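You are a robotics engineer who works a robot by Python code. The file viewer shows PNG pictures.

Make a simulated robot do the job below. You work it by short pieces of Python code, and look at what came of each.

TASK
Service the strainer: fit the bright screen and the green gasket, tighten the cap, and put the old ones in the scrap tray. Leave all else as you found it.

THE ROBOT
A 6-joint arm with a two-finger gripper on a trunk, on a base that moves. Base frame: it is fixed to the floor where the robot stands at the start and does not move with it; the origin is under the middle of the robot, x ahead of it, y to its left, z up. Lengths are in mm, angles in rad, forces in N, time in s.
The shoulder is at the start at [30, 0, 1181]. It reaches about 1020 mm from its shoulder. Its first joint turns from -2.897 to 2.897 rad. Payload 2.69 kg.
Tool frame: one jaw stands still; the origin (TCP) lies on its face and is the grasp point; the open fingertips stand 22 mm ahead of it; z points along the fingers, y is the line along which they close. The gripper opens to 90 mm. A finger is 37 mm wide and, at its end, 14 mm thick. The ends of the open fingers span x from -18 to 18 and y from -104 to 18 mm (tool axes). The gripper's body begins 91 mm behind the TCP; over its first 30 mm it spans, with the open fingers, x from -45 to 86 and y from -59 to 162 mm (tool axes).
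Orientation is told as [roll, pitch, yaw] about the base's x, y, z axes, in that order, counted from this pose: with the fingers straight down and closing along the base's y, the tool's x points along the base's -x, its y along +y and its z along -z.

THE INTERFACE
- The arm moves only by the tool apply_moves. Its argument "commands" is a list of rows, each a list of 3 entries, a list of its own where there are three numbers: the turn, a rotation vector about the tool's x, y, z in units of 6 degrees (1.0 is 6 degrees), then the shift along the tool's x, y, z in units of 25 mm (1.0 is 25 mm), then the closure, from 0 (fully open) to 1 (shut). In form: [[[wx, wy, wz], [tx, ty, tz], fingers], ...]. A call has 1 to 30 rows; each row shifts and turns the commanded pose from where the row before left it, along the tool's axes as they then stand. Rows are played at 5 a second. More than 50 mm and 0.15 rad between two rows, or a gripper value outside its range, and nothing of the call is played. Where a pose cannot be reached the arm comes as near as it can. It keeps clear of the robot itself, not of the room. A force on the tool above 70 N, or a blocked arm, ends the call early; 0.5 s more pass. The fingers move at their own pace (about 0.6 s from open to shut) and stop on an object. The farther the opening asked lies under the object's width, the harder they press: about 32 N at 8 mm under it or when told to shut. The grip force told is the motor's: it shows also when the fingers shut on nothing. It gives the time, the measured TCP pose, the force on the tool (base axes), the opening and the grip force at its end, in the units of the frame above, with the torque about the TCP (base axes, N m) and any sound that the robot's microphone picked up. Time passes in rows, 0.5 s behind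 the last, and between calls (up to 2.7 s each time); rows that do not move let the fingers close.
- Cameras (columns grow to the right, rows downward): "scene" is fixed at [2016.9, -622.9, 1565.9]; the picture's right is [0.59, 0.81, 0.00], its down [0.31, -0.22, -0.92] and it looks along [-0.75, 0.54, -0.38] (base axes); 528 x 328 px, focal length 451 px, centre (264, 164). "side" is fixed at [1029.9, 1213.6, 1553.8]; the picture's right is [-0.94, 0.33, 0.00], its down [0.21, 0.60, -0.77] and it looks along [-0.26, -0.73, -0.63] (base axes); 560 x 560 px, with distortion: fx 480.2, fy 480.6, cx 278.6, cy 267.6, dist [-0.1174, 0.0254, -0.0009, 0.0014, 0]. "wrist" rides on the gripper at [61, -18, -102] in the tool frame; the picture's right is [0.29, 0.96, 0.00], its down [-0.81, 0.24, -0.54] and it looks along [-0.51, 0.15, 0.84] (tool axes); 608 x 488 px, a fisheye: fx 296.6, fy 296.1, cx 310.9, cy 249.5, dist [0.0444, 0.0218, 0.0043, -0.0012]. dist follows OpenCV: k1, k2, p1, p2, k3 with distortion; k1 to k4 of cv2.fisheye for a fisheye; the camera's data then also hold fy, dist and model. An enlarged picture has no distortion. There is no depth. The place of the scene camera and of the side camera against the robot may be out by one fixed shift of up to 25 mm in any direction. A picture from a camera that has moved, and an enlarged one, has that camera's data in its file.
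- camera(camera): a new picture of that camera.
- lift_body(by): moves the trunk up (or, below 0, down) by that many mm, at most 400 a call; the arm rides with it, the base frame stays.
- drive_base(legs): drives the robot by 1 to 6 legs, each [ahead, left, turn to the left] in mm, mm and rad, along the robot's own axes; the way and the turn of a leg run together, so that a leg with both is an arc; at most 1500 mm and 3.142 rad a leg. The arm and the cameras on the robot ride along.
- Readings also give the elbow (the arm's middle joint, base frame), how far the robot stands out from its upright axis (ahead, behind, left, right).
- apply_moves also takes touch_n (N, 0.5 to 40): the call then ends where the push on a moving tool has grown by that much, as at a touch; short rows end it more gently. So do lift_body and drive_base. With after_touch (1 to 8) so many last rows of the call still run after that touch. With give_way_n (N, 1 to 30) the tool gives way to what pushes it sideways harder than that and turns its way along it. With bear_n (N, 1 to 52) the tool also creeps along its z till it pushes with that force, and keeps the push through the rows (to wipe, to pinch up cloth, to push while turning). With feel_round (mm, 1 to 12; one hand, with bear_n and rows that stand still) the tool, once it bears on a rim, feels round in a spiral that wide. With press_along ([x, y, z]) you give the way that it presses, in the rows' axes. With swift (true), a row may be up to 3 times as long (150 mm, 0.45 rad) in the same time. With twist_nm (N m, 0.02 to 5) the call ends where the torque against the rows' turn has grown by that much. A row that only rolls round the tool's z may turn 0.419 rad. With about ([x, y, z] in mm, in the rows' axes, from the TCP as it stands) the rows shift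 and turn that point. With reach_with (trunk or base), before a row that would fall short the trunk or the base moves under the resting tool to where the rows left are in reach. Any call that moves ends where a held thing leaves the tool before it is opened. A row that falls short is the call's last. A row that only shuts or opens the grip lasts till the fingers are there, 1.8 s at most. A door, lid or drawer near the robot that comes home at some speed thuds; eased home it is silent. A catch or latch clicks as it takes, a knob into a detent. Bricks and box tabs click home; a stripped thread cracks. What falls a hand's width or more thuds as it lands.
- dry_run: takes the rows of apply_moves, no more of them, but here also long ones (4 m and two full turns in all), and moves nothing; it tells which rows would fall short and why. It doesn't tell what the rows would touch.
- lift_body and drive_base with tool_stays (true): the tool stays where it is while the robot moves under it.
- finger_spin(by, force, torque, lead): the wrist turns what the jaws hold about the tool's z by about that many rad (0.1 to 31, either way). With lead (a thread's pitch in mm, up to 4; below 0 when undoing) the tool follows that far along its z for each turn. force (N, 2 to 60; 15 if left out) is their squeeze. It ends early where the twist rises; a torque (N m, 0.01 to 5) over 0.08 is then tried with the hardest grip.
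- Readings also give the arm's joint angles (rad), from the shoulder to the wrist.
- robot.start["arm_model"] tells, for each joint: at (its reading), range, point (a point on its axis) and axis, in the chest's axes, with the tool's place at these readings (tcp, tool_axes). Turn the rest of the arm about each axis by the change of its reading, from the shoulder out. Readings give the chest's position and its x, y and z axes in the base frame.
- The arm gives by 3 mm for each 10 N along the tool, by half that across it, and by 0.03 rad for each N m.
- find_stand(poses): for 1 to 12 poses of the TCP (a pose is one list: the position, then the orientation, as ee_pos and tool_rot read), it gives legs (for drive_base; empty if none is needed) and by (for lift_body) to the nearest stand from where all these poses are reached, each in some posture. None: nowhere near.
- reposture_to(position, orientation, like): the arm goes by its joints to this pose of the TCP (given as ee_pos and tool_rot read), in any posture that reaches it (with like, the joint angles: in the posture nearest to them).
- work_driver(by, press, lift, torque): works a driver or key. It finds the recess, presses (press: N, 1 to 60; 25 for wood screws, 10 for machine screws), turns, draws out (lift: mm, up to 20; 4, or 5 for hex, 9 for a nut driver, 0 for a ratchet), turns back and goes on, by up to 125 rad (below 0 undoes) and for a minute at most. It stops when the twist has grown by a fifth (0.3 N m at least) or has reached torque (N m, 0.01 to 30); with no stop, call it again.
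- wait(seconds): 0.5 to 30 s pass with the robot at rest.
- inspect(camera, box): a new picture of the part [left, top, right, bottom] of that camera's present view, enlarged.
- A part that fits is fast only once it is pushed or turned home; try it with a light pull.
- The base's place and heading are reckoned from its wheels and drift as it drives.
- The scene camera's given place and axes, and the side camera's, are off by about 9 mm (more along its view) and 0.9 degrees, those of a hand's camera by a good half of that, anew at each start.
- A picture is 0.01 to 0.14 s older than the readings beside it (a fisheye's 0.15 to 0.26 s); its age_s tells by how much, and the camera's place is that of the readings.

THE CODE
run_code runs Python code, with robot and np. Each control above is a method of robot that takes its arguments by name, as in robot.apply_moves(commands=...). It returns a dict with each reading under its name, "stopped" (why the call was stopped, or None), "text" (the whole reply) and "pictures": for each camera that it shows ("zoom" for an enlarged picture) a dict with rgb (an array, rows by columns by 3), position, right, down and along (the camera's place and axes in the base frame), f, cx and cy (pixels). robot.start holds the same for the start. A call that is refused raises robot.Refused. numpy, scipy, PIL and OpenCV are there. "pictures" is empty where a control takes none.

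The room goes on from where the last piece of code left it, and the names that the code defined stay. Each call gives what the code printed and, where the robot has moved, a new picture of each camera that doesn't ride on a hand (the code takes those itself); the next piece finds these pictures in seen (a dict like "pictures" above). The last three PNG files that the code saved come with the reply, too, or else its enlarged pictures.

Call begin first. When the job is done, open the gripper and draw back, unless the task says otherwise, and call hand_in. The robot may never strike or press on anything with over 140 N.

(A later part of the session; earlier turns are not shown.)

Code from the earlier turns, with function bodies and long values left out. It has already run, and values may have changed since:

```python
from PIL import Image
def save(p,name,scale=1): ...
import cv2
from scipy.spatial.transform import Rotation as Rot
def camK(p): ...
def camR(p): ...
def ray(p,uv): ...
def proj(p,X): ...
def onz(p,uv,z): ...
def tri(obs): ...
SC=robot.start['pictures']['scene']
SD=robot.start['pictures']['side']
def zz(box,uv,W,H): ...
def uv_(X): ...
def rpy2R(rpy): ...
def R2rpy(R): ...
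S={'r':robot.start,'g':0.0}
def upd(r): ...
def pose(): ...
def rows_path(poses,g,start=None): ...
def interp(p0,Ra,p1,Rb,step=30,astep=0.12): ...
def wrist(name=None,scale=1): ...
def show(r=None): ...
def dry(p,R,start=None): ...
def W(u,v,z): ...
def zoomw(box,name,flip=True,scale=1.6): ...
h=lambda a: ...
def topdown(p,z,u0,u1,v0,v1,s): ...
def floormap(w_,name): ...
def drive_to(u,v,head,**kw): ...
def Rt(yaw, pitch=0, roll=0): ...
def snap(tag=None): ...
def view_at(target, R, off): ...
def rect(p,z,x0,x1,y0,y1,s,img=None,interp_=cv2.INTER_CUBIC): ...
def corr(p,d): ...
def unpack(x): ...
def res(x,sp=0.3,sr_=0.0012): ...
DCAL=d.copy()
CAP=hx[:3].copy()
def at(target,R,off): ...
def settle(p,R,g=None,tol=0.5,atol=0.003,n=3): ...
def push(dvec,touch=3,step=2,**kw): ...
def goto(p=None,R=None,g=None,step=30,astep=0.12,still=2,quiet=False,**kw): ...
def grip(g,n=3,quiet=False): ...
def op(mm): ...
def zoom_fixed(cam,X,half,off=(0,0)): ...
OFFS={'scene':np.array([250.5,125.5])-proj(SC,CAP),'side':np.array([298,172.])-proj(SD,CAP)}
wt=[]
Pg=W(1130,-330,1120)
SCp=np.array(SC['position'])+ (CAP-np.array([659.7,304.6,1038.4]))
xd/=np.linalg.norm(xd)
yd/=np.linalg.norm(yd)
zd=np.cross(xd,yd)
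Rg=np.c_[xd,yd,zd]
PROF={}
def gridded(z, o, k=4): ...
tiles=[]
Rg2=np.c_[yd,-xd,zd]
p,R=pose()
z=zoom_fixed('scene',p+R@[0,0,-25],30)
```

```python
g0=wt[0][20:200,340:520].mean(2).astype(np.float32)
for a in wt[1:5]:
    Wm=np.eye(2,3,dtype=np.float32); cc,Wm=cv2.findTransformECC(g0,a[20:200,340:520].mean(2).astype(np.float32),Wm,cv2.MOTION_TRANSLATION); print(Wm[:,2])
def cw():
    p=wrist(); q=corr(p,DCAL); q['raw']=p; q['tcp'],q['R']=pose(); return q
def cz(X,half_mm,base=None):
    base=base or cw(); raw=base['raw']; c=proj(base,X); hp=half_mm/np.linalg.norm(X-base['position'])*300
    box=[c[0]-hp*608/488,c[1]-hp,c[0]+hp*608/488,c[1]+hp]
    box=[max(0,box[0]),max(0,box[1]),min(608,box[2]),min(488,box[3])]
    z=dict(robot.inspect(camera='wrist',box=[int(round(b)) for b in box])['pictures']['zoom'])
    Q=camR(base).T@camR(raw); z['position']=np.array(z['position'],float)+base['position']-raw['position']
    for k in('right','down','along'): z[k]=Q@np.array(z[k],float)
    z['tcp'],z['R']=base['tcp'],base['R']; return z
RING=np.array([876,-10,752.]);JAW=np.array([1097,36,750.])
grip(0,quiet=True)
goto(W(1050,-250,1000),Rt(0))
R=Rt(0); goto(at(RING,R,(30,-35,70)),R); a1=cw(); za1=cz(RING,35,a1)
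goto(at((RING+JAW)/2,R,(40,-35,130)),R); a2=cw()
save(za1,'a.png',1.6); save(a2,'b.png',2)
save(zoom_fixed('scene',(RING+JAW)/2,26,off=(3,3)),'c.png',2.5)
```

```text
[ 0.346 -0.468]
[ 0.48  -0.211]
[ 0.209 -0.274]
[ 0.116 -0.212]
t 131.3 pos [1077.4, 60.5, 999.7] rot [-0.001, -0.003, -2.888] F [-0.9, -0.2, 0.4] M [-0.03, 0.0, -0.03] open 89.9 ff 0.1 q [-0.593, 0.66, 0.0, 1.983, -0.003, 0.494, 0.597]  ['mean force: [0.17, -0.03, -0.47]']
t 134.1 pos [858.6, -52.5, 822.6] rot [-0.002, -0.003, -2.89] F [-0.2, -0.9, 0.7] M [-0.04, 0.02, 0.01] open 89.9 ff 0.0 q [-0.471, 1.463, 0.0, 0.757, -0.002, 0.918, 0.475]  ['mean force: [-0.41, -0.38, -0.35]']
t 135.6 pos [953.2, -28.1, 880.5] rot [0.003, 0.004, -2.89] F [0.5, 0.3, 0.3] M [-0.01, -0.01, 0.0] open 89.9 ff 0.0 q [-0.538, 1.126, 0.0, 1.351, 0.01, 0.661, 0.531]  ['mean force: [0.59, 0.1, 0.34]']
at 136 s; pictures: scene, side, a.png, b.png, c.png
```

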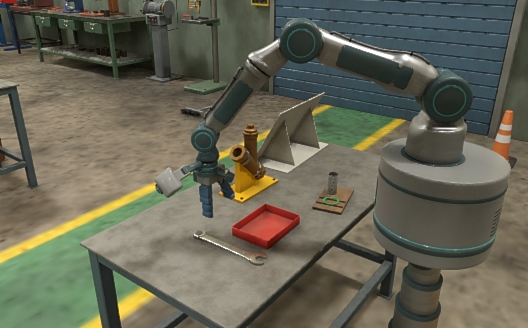

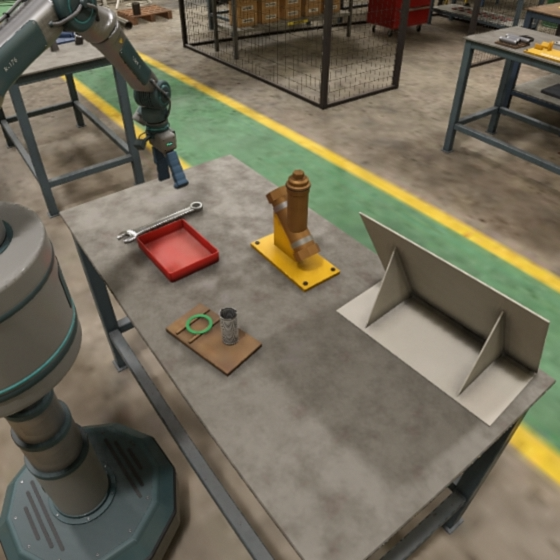

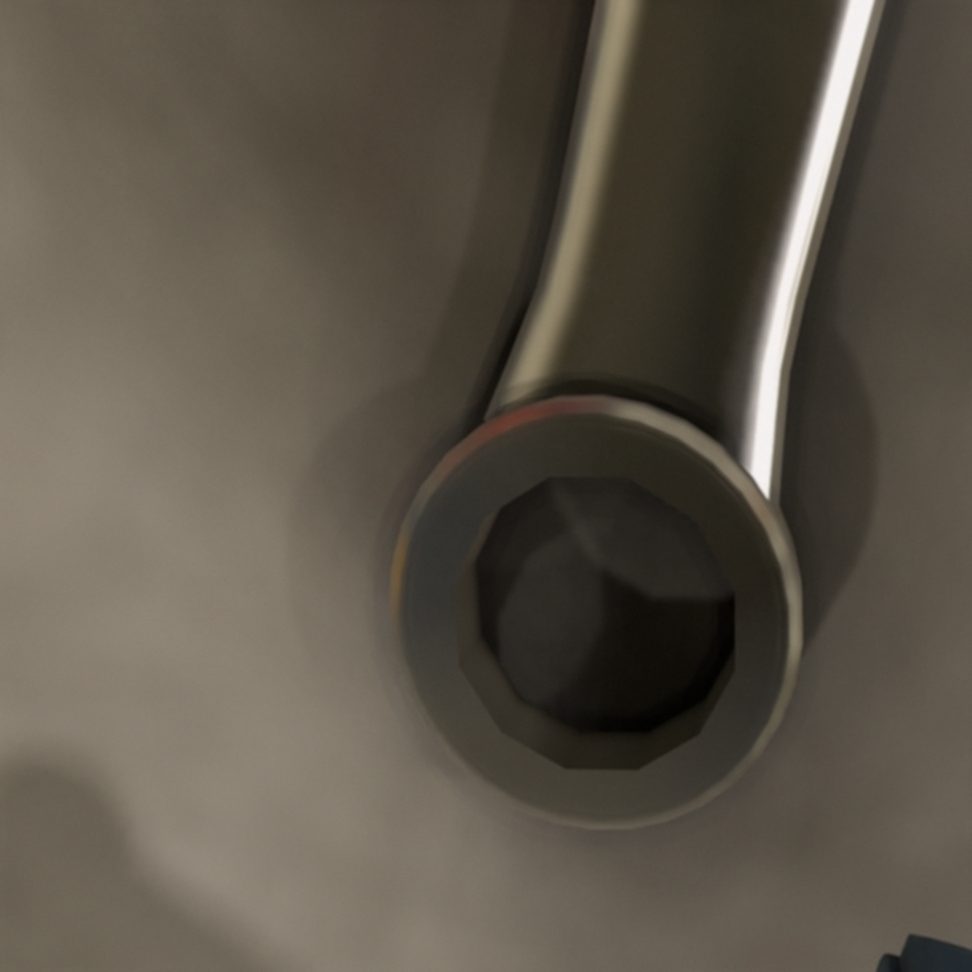

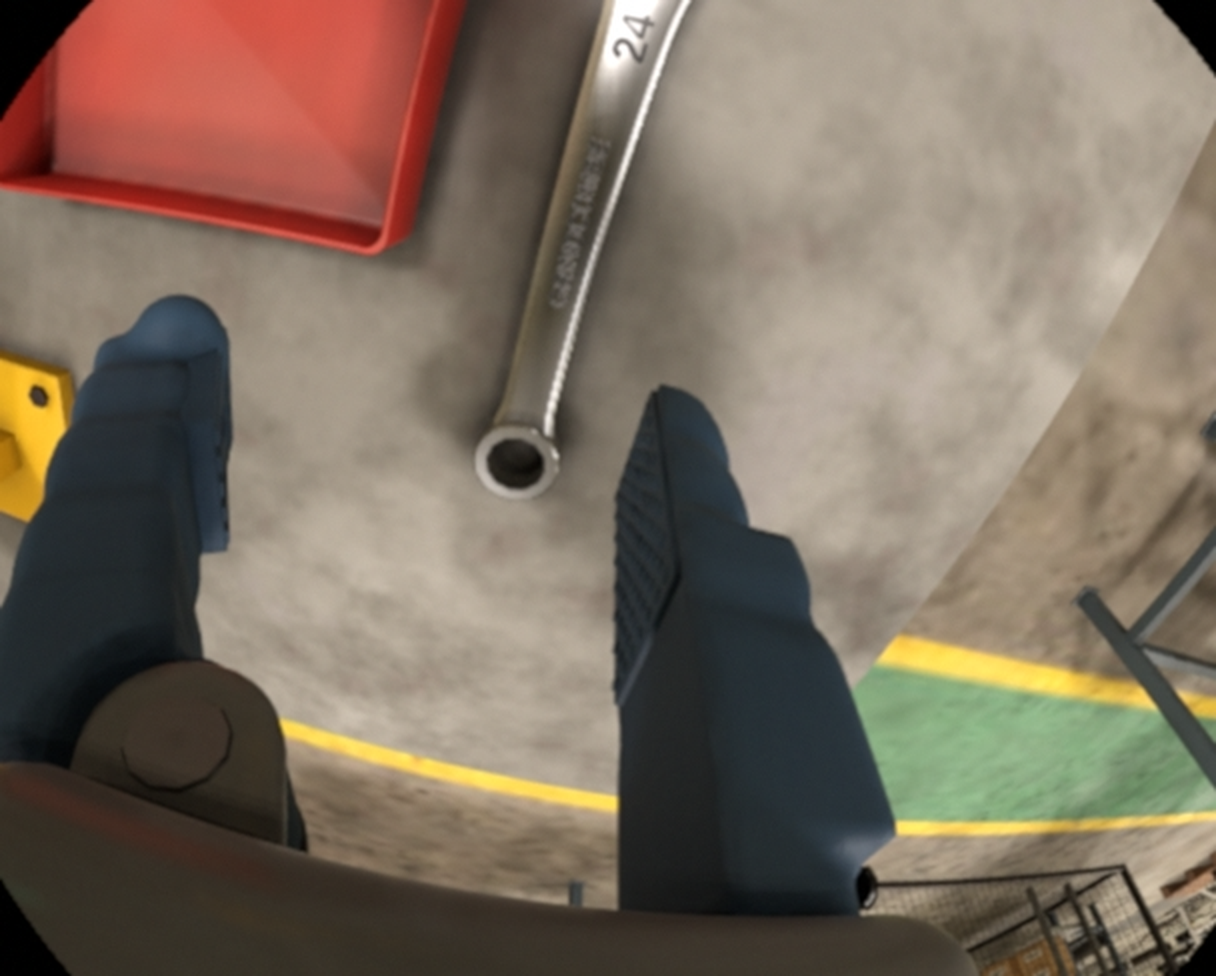

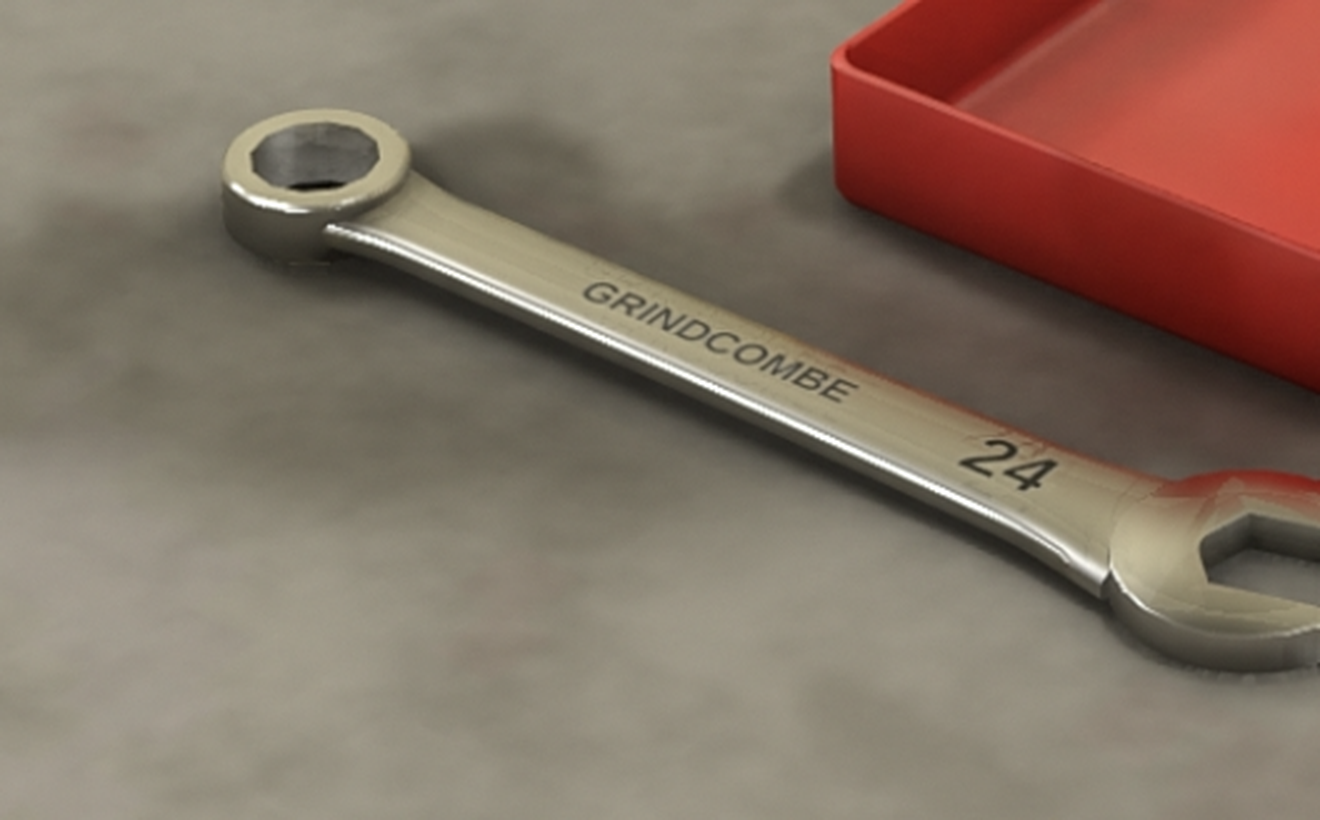

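```python
R=Rt(0); goto(at(JAW,R,(35,-35,80)),R); a3=cw(); za3=cz(JAW,40,a3)
R=Rt(1.3); goto(at(JAW,R,(0,-35,90)),R); a4=cw(); za4=cz(JAW,40,a4)
def rectv(p,c,half,s,ang=0,grid=10,z=None):
    # top-down picture about c: picture right = direction ang, picture up = ang+90deg
    hx_,hy=(half,half) if np.isscalar(half) else half
    xs=np.arange(-hx_,hx_,s);ys=np.arange(hy,-hy,-s);X,Y=np.meshgrid(xs,ys)
    ex=np.array([np.cos(ang),np.sin(ang),0]);ey=np.array([-np.sin(ang),np.cos(ang),0])
    P=np.array(c,float)+X.reshape(-1,1)*ex+Y.reshape(-1,1)*ey
    m=proj(p,P).reshape(*X.shape,2).astype(np.float32)
    a=cv2.remap(p['rgb'],m[...,0],m[...,1],cv2.INTER_CUBIC)
    if grid:
        b=a.copy()
        for x in np.arange(-(hx_//grid)*grid,hx_,grid): i=int(round((x+hx_)/s)); cv2.line(b,(i,0),(i,a.shape[0]),(0,255,255),1); cv2.putText(b,str(int(x)),(i+2,12),0,0.4,(0,255,255)); cv2.putText(a,str(int(x)),(i+2,12),0,0.4,(0,255,255))
        for y in np.arange(-(hy//grid)*grid,hy,grid): i=int(round((hy-y)/s)); cv2.line(b,(0,i),(a.shape[1],i),(0,255,255),1); cv2.putText(b,str(int(y)),(2,i-2),0,0.4,(0,255,255));cv2.putText(a,str(int(y)),(2,i-2),0,0.4,(0,255,255))
        a=cv2.addWeighted(a,0.7,b,0.3,0)
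    return a
WA=np.arctan2(*(JAW-RING)[[1,0]]); print(WA)
Image.fromarray(np.hstack([rectv(za3,[1097,36,750],45,0.125,WA),rectv(za4,[1097,36,750],45,0.125,WA)])).save('a.png')
M=(RING+JAW)/2
Image.fromarray(np.vstack([rectv(a2,[M[0],M[1],750],(170,40),0.2,WA),rectv(a3,[M[0],M[1],750],(170,40),0.2,WA),rectv(a1,[M[0],M[1],750],(170,40),0.2,WA)])).save('b.png')
Image.fromarray(rectv(za1,[876,-10,754],30,0.075,WA,5)).save('c.png')
```

```text
t 137.3 pos [1072.7, -9.7, 829.8] rot [0.003, 0.001, -2.889] F [0.1, 0.1, 0.0] M [0.03, 0.01, 0.02] open 89.9 ff 0.1 q [-0.668, 1.091, 0.0, 1.679, 0.01, 0.367, 0.66]  ['mean force: [0.06, 0.17, -0.44]']
t 140.2 pos [1132.8, 34.8, 841.0] rot [0.001, 0.002, -1.59] F [-1.0, 0.4, 1.2] M [-0.01, 0.01, 0.01] open 89.9 ff 0.0 q [-0.712, 1.002, 0.0, 1.925, -0.002, 0.211, -0.585]  ['mean force: [0.35, 0.11, 0.06]']
0.20521468807138726
at 140 s; pictures: scene, side, a.png, b.png, c.png
```

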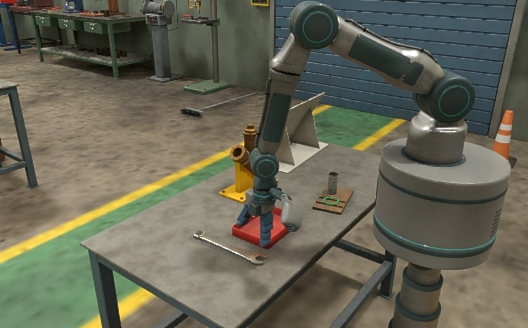

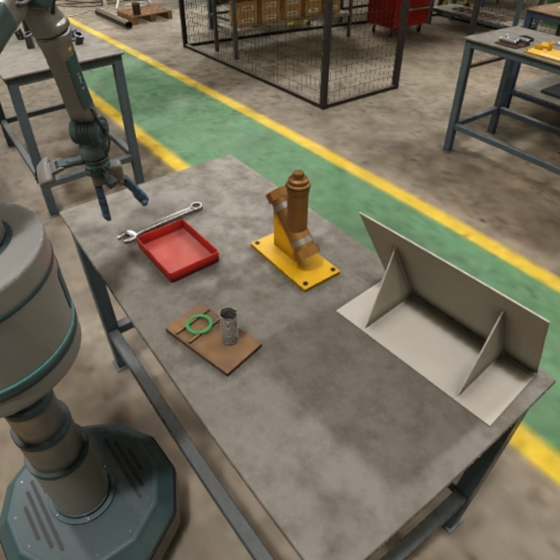

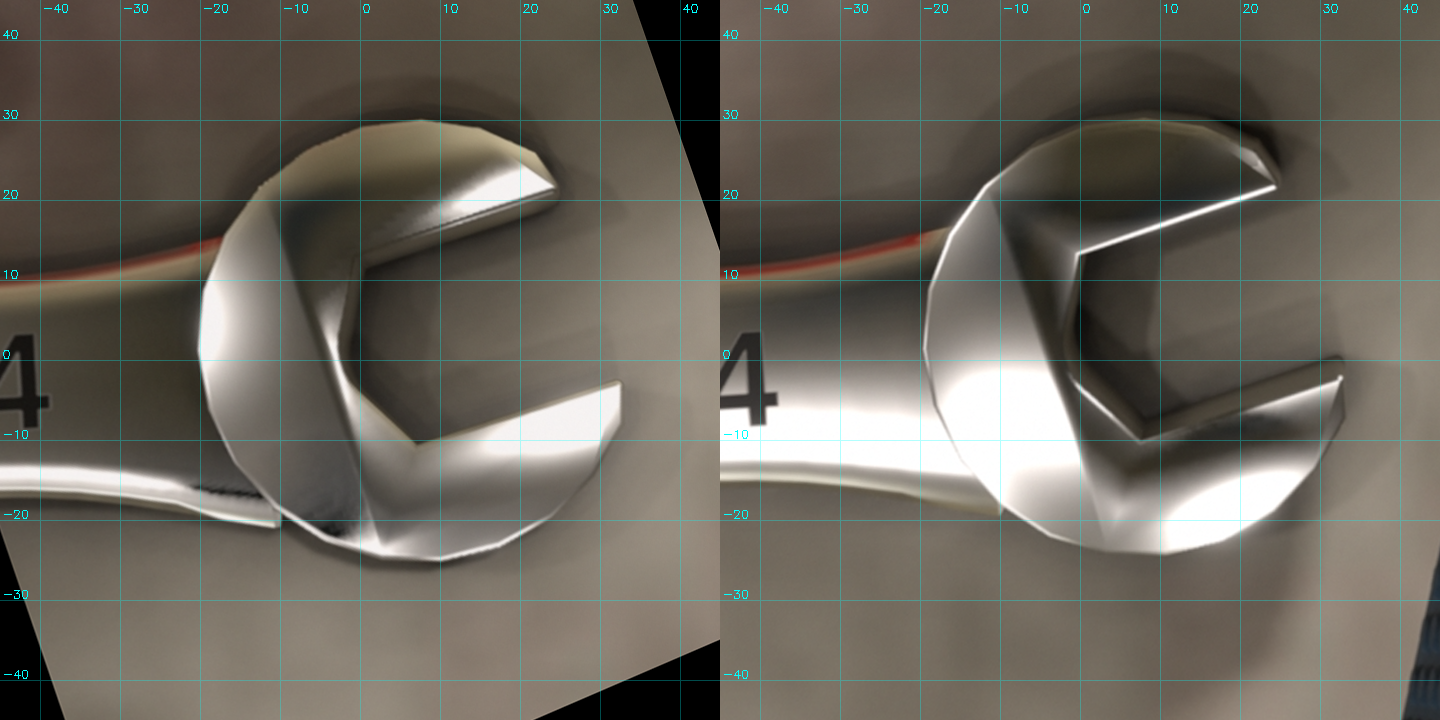

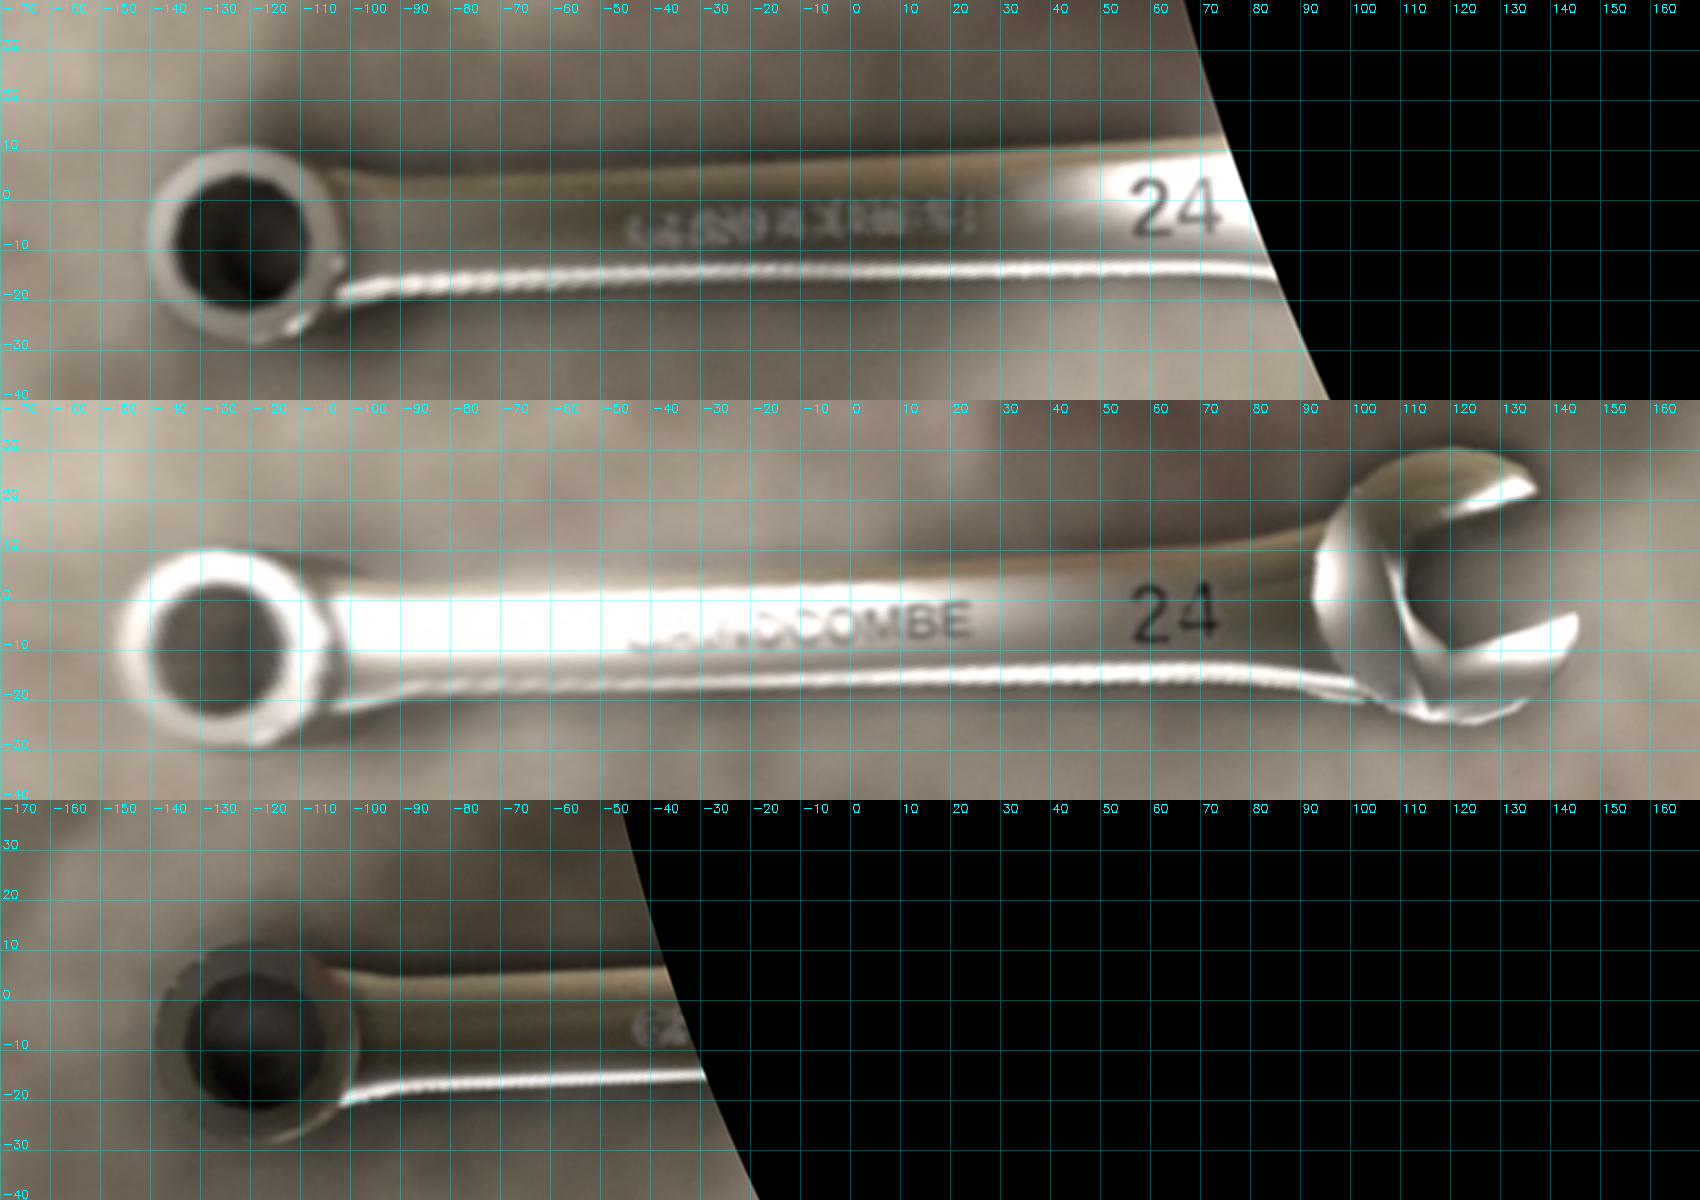

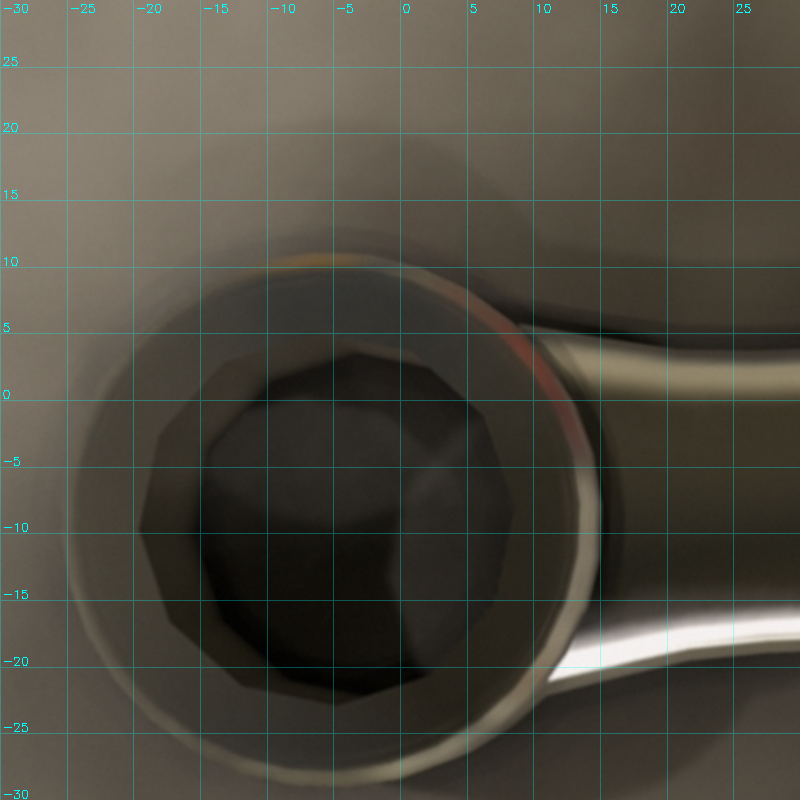

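```python
goto(W(1000,-330,960),Rt(1.3))
r=upd(robot.lift_body(by=-100,tool_stays=True)); show(r)
PT=W(950,-370,740)
goto(PT+[0,0,130],Rt(2.2))
goto(PT+[0,0,90],Rt(3.129),g=op(22))
def touch_probe(R,g,z0):
    goto([PT[0],PT[1],z0],R,g=g,still=4,quiet=True)
    push([0,0,-25],touch=3,step=1)
    r=upd(robot.wait(seconds=1)); show(); p,Rr=pose()
    goto(p+[0,0,25],quiet=True)
    return p,Rr
T1=touch_probe(Rt(3.129),op(22),772)
T2=touch_probe(Rt(3.129,0,-0.35),op(22),777)
T3=touch_probe(Rt(3.129,0,-0.25),op(62),782)
for p,Rr in (T1,T2,T3): print(p,Rr[2],(p+Rr@[0,0,22])[2])
```

```text
t 142.0 pos [1053.6, -30.7, 958.2] rot [0.002, 0.004, -1.59] F [-0.1, -0.3, 0.2] M [0.02, -0.01, 0.01] open 89.9 ff 0.0 q [-0.663, 0.871, 0.0, 1.665, 0.0, 0.606, -0.634]  ['mean force: [-0.25, -0.2, 0.4]']
t 144.2 pos [1053.1, -30.5, 959.5] rot [0.001, 0.002, -1.59] F [-0.5, 0.2, 0.4] M [0.0, -0.02, -0.01] open 89.9 ff 0.0 q [-0.663, 0.698, 0.0, 1.667, -0.002, 0.775, -0.635]  
t 146.2 pos [1014.2, -84.5, 869.6] rot [-0.006, -0.001, -0.687] F [-0.4, -0.5, 1.2] M [-0.01, -0.02, 0.0] open 89.9 ff 0.1 q [-0.667, 0.965, 0.0, 1.408, 0.002, 0.757, -1.538]  ['mean force: [-0.18, -0.67, 0.01]']
t 148.3 pos [1017.0, -83.0, 829.2] rot [0.003, -0.001, 0.238] F [0.9, 1.1, 0.0] M [0.0, 0.0, 0.0] open 22.3 ff 0.1 q [-0.67, 1.035, 0.0, 1.391, -0.002, 0.712, -2.456]  ['mean force: [0.3, 0.33, -0.41]']
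t 152.6 pos [1014.7, -84.7, 763.0] rot [0.003, 0.0, 0.236] F [-0.3, 0.1, 0.5] M [0.03, -0.01, 0.0] open 22.3 ff 0.0 q [-0.668, 1.166, 0.0, 1.325, -0.003, 0.649, -2.454] STOP: stopped in row 12: the force on the tool changed by as much as was asked; the commanded pose now lies on the row's line, as far along as the tool got ["stopped in row 12: the force on the tool changed by as much as was asked; the commanded pose now lies on the row's line, as far along as the tool got"]
t 153.6 pos [1014.7, -84.1, 761.5] rot [0.003, 0.0, 0.236] F [1.7, -0.7, 1.5] M [-0.03, -0.03, -0.04] open 22.3 ff 0.0 q [-0.668, 1.166, 0.0, 1.323, -0.002, 0.649, -2.456]  ['mean force: [0.71, -0.46, 0.89]']
t 159.2 pos [1016.9, -84.7, 767.1] rot [0.347, 0.0, 0.239] F [-0.5, -0.3, 0.4] M [-0.03, 0.06, -0.01] open 22.3 ff 0.1 q [-0.759, 1.299, 0.0, 1.04, -0.283, 1.063, -2.197] STOP: stopped in row 15: the force on the tool changed by as much as was asked; the commanded pose now lies on the row's line, as far along as the tool got ["stopped in row 15: the force on the tool changed by as much as was asked; the commanded pose now lies on the row's line, as far along as the tool got"]
t 160.2 pos [1017.0, -84.7, 767.2] rot [0.347, 0.0, 0.239] F [-0.2, -0.6, -0.4] M [-0.01, 0.03, 0.01] open 22.3 ff 0.1 q [-0.761, 1.299, 0.0, 1.04, -0.284, 1.063, -2.197]  ['mean force: [0.08, -0.05, -0.18]']
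t 164.9 pos [1016.8, -82.1, 772.2] rot [0.251, -0.002, 0.238] F [0.1, -0.6, 0.1] M [0.01, 0.0, 0.0] open 62.2 ff 0.1 q [-0.735, 1.234, 0.0, 1.148, -0.225, 0.942, -2.243] STOP: stopped in row 12: the force on the tool changed by as much as was asked; the commanded pose now lies on the row's line, as far along as the tool got ["stopped in row 12: the force on the tool changed by as much as was asked; the commanded pose now lies on the row's line, as far along as the tool got"]
t 165.9 pos [1016.6, -82.1, 772.3] rot [0.251, -0.002, 0.238] F [-0.1, 0.2, -0.7] M [0.0, -0.02, 0.02] open 62.2 ff 0.0 q [-0.735, 1.234, 0.0, 1.147, -0.227, 0.944, -2.243]  ['mean force: [0.18, -0.14, 0.09]']
[1014.7  -84.1  761.5] [ 0.     0.003 -1.   ] 739.5000989999257
[1017.   -84.7  767.2] [ 0.    0.34 -0.94] 746.5112620938413
[1016.6  -82.1  772.3] [-0.002  0.248 -0.969] 750.9894228878233
at 167 s; pictures: scene, side
```

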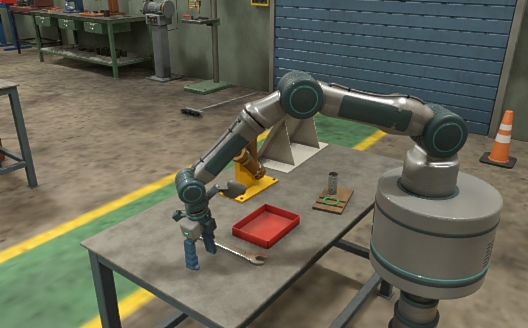

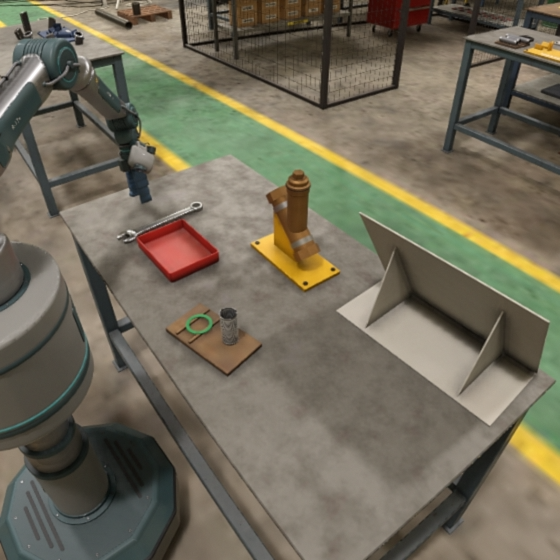

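```python
ZT=740.2
def e_(a): return np.array([np.cos(a),np.sin(a),0.])
HA=WA+np.radians(1.9)
def Ry(psi,roll=0,pitch=0): return rpy2R([0,0,psi])@Rot.from_rotvec([roll,pitch,0]).as_matrix()
Eg=np.array([M[0],M[1],750.2])-45*e_(WA)+5.5*e_(WA+np.pi/2)   # handle's tray-side top edge at the grip
RW=Ry(HA,-0.16)
side_=e_(HA+np.pi/2)
goto(pose()[0]+[0,0,30],RW,g=op(30))
goto(at(Eg+3.5*side_+[0,0,50],RW,(0,0,12.9)),RW)
pw=at(Eg+3.5*side_+[0,0,18],RW,(0,0,12.9)); goto(pw,RW); settle(pw,RW); show()
b1=cw(); save(b1,'a.png',2)
Image.fromarray(rectv(b1,Eg,(170,40),0.2,HA)).save('b.png')
save(zoom_fixed('scene',Eg,26,off=(3,0)),'c.png',2.5)
```

```text
t 167.4 pos [1015.6, -80.7, 825.4] rot [0.161, 0.004, 0.241] F [-0.4, -0.6, -0.1] M [-0.03, -0.01, -0.03] open 30.5 ff 0.0 q [-0.71, 1.091, 0.0, 1.279, -0.161, 0.878, -2.309]  ['mean force: [0.1, 0.14, 0.26]']
t 168.8 pos [941.2, 8.9, 816.2] rot [0.159, -0.001, 0.242] F [-0.5, -0.7, 0.1] M [-0.02, 0.04, -0.03] open 30.5 ff 0.0 q [-0.534, 1.065, 0.0, 1.374, -0.19, 0.792, -2.456]  ['mean force: [-0.06, 0.21, -0.03]']
t 169.7 pos [941.5, 10.3, 781.0] rot [0.159, 0.0, 0.238] F [0.0, 0.0, -0.8] M [0.02, 0.01, -0.02] open 30.5 ff 0.2 q [-0.534, 1.131, 0.0, 1.347, -0.199, 0.754, -2.443]  ['mean force: [-0.03, -0.03, -0.41]']
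t 171.6 pos [939.9, 10.6, 781.9] rot [0.162, 0.003, 0.237] F [-1.1, 0.0, 0.5] M [-0.01, -0.02, 0.0] open 30.5 ff 0.0 q [-0.534, 1.131, 0.0, 1.347, -0.206, 0.752, -2.433]
at 172 s; pictures: scene, side, a.png, b.png, c.png
```

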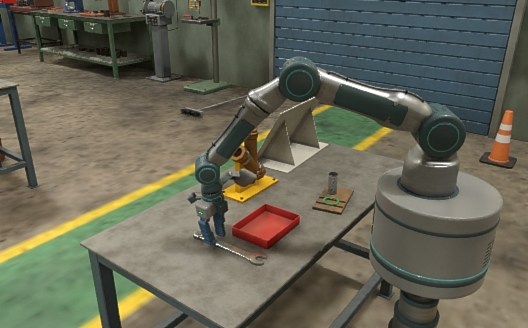

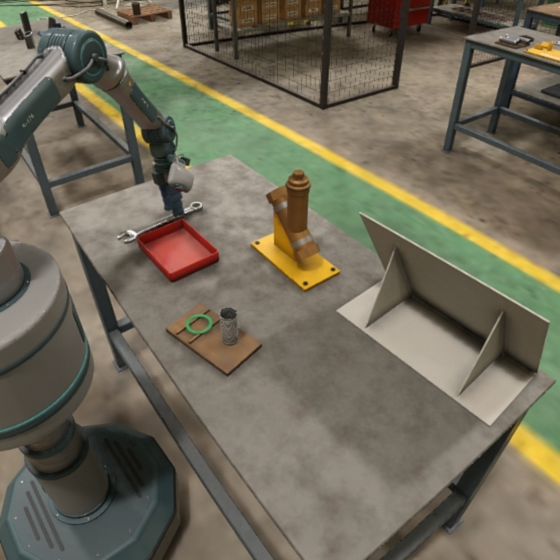

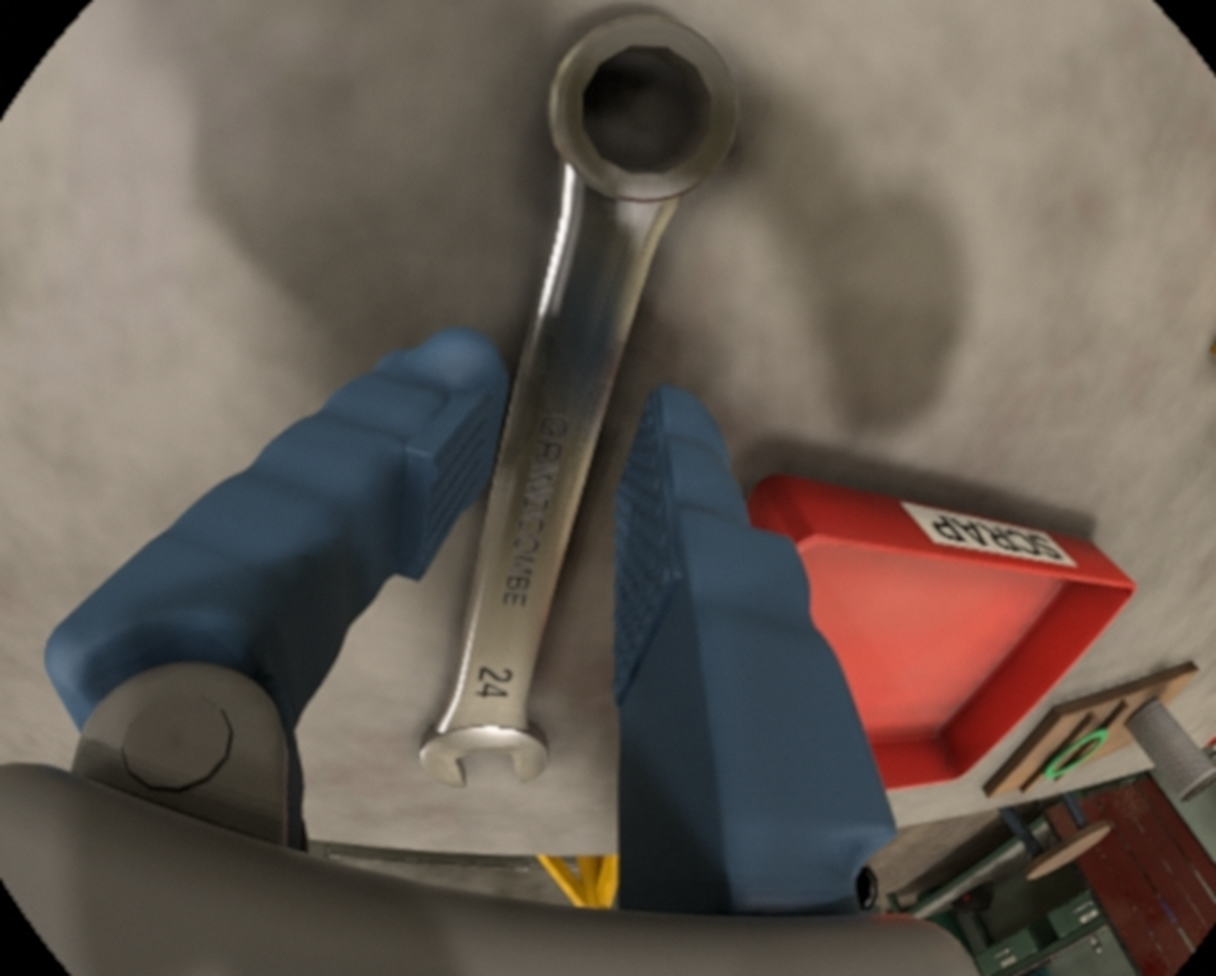

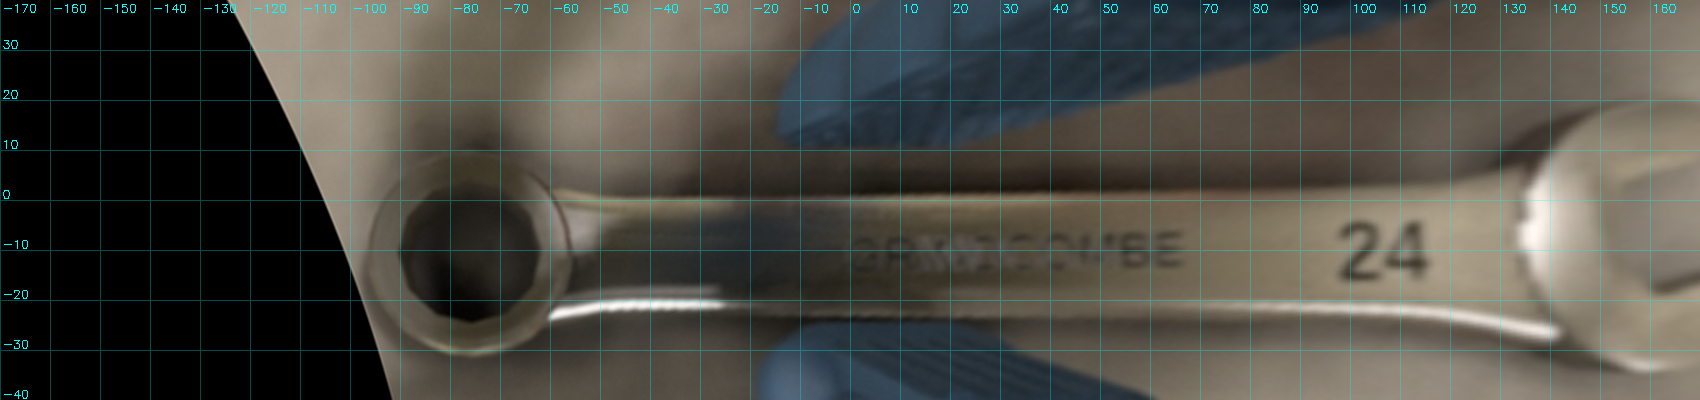

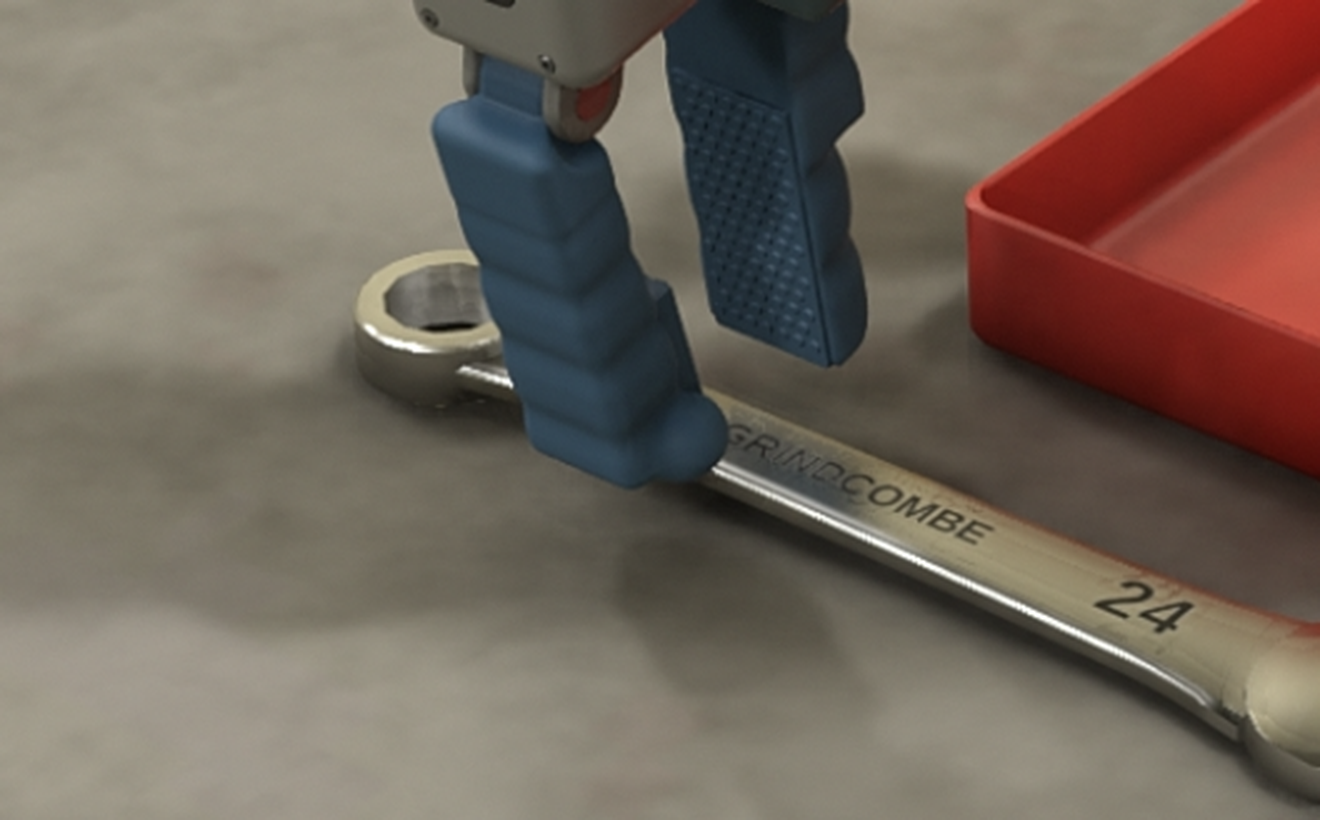

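```python
r=push([0,0,-24],touch=3,step=1)
upd(robot.wait(seconds=0.5)); show()
p,R=pose(); print('tip z',(p+R@[0,0,22])[2],'face off',((p+R@[0,0,12.9])-Eg)@side_)
b2=cw(); Image.fromarray(rectv(b2,Eg,(100,30),0.125,HA,5)).save('b.png')
save(zoom_fixed('scene',Eg,26,off=(3,0)),'c.png',2.5)
```

```text
t 176.1 pos [942.2, 10.3, 763.3] rot [0.162, 0.003, 0.237] F [-0.5, 0.6, -0.4] M [-0.02, -0.01, 0.0] open 30.5 ff 0.1 q [-0.538, 1.166, 0.0, 1.332, -0.209, 0.735, -2.426] STOP: stopped in row 20: the force on the tool changed by as much as was asked; the commanded pose now lies on the row's line, as far along as the tool got ["stopped in row 20: the force on the tool changed by as much as was asked; the commanded pose now lies on the row's line, as far along as the tool got"]
t 176.6 pos [941.4, 11.7, 763.0] rot [0.162, 0.003, 0.237] F [0.6, -0.5, 0.8] M [-0.06, -0.03, 0.02] open 30.5 ff 0.3 q [-0.536, 1.164, 0.0, 1.335, -0.209, 0.731, -2.428]  ['mean force: [0.25, -0.07, 0.3]']
tip z 741.2881509038273 face off 4.477751773328166
at 177 s; pictures: scene, side, b.png, c.png
```

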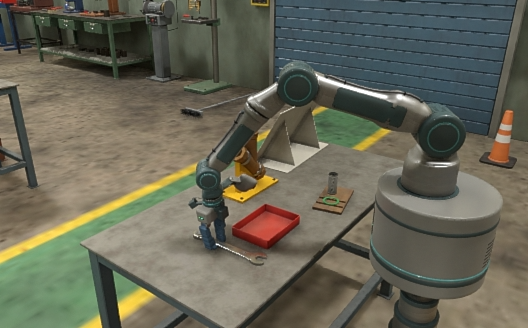

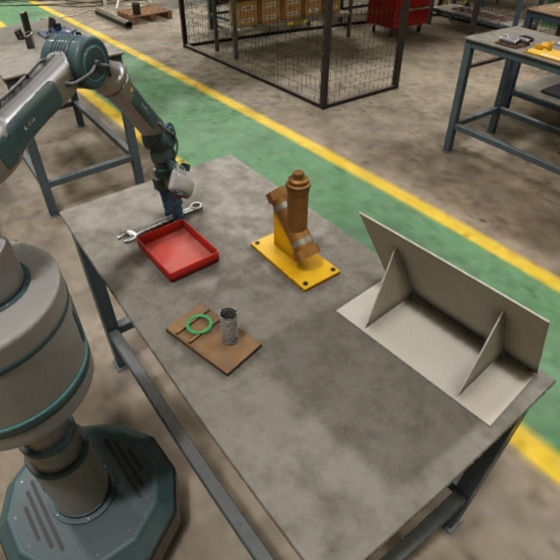

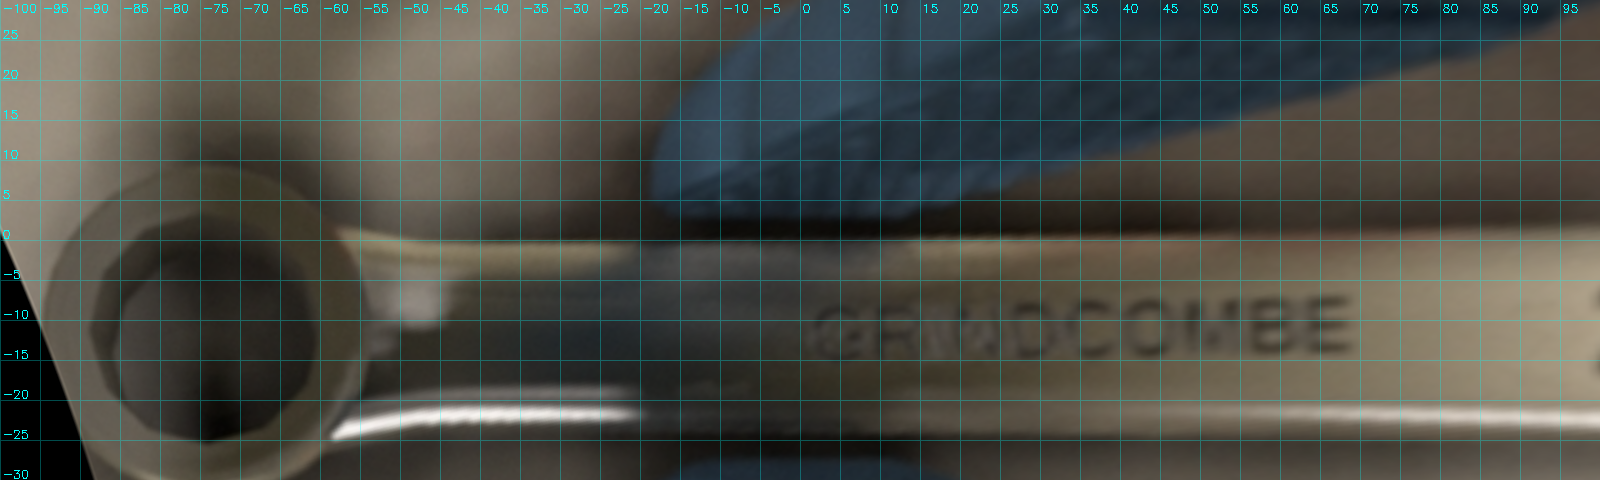

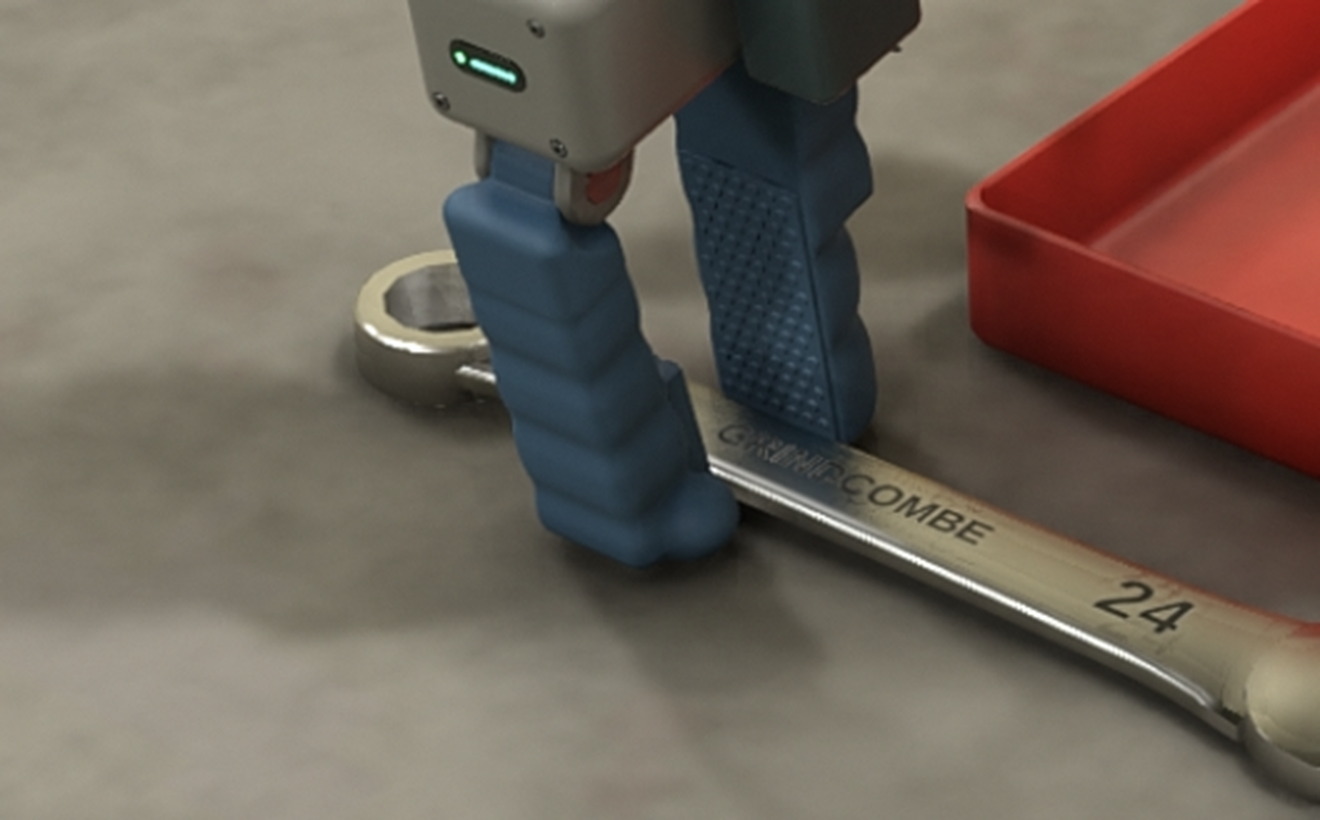

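```python
def rel(dvec=(0,0,0),n=1,still=2,w=(0,0,0),quiet=False,**kw):
    # relative to the commanded pose; dvec and w in base axes
    p0,Ra=pose(); t=Ra.T@np.array(dvec,float)/n/25; ww=Ra.T@np.array(w,float)/n/np.radians(6)
    r=upd(robot.apply_moves(commands=[[list(ww),list(t),S['g']]]*n+[[[0,0,0],[0,0,0],S['g']]]*still,**kw))
    if not quiet: show(r)
    return r
rel(-3*side_,2)
for mm in (26,20): grip(op(mm),2)
grip(1.0,3)
WPICK=pose(); c0=cw(); jz0=cz(np.array([1106,42,750.]),45,c0)
rel([0,0,15],5,still=4)
c1=cw(); jz1=cz(np.array([1106,42,765.]),45,c1)
Image.fromarray(np.hstack([c0['rgb'],c1['rgb']])).save('a.png')
Image.fromarray(np.hstack([jz0['rgb'],jz1['rgb']])).save('b.png')
save(zoom_fixed('scene',Eg+40*e_(HA),32,off=(3,0)),'c.png',2.5)
```

```text
t 177.5 pos [942.2, 7.5, 763.9] rot [0.162, 0.003, 0.237] F [-0.5, 0.1, 1.1] M [0.02, -0.01, -0.02] open 30.5 ff 0.0 q [-0.539, 1.168, 0.0, 1.326, -0.209, 0.738, -2.424]  ['mean force: [0.21, 0.2, 0.06]']
t 178.3 pos [942.2, 7.2, 764.3] rot [0.164, 0.002, 0.237] F [0.2, -0.2, -0.6] M [-0.03, 0.02, 0.02] open 26.4 ff 0.0 q [-0.539, 1.168, 0.0, 1.323, -0.208, 0.742, -2.424]  ['mean force: [-0.37, 0.14, -0.03]']
t 179.3 pos [941.3, 5.9, 766.3] rot [0.157, 0.003, 0.243] F [0.2, -0.3, 4.9] M [-0.15, -0.04, 0.09] open 21.5 ff 6.0 q [-0.538, 1.162, 0.0, 1.328, -0.201, 0.735, -2.438]  ['mean force: [0.63, 0.13, 2.91]']
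t 180.3 pos [942.8, 7.4, 764.9] rot [0.162, 0.001, 0.24] F [0.5, 0.0, -0.5] M [-0.01, -0.01, 0.0] open 0.1 ff 24.4 q [-0.541, 1.166, 0.0, 1.325, -0.208, 0.742, -2.428] STOP: stopped in row 1: the held thing left the tool; the commanded pose is now the measured one ['mean force: [0.97, -0.25, 5.47]', 'stopped in row 1: the held thing left the tool; the commanded pose is now the measured one']
t 182.1 pos [944.4, 6.5, 780.8] rot [0.162, 0.001, 0.24] F [0.8, 0.0, -0.4] M [-0.01, 0.01, 0.01] open 0.1 ff 24.7 q [-0.543, 1.134, 0.0, 1.344, -0.204, 0.756, -2.429]  ['mean force: [0.12, 0.02, -0.1]']
at 182 s; pictures: scene, side, a.png, b.png, c.png
```

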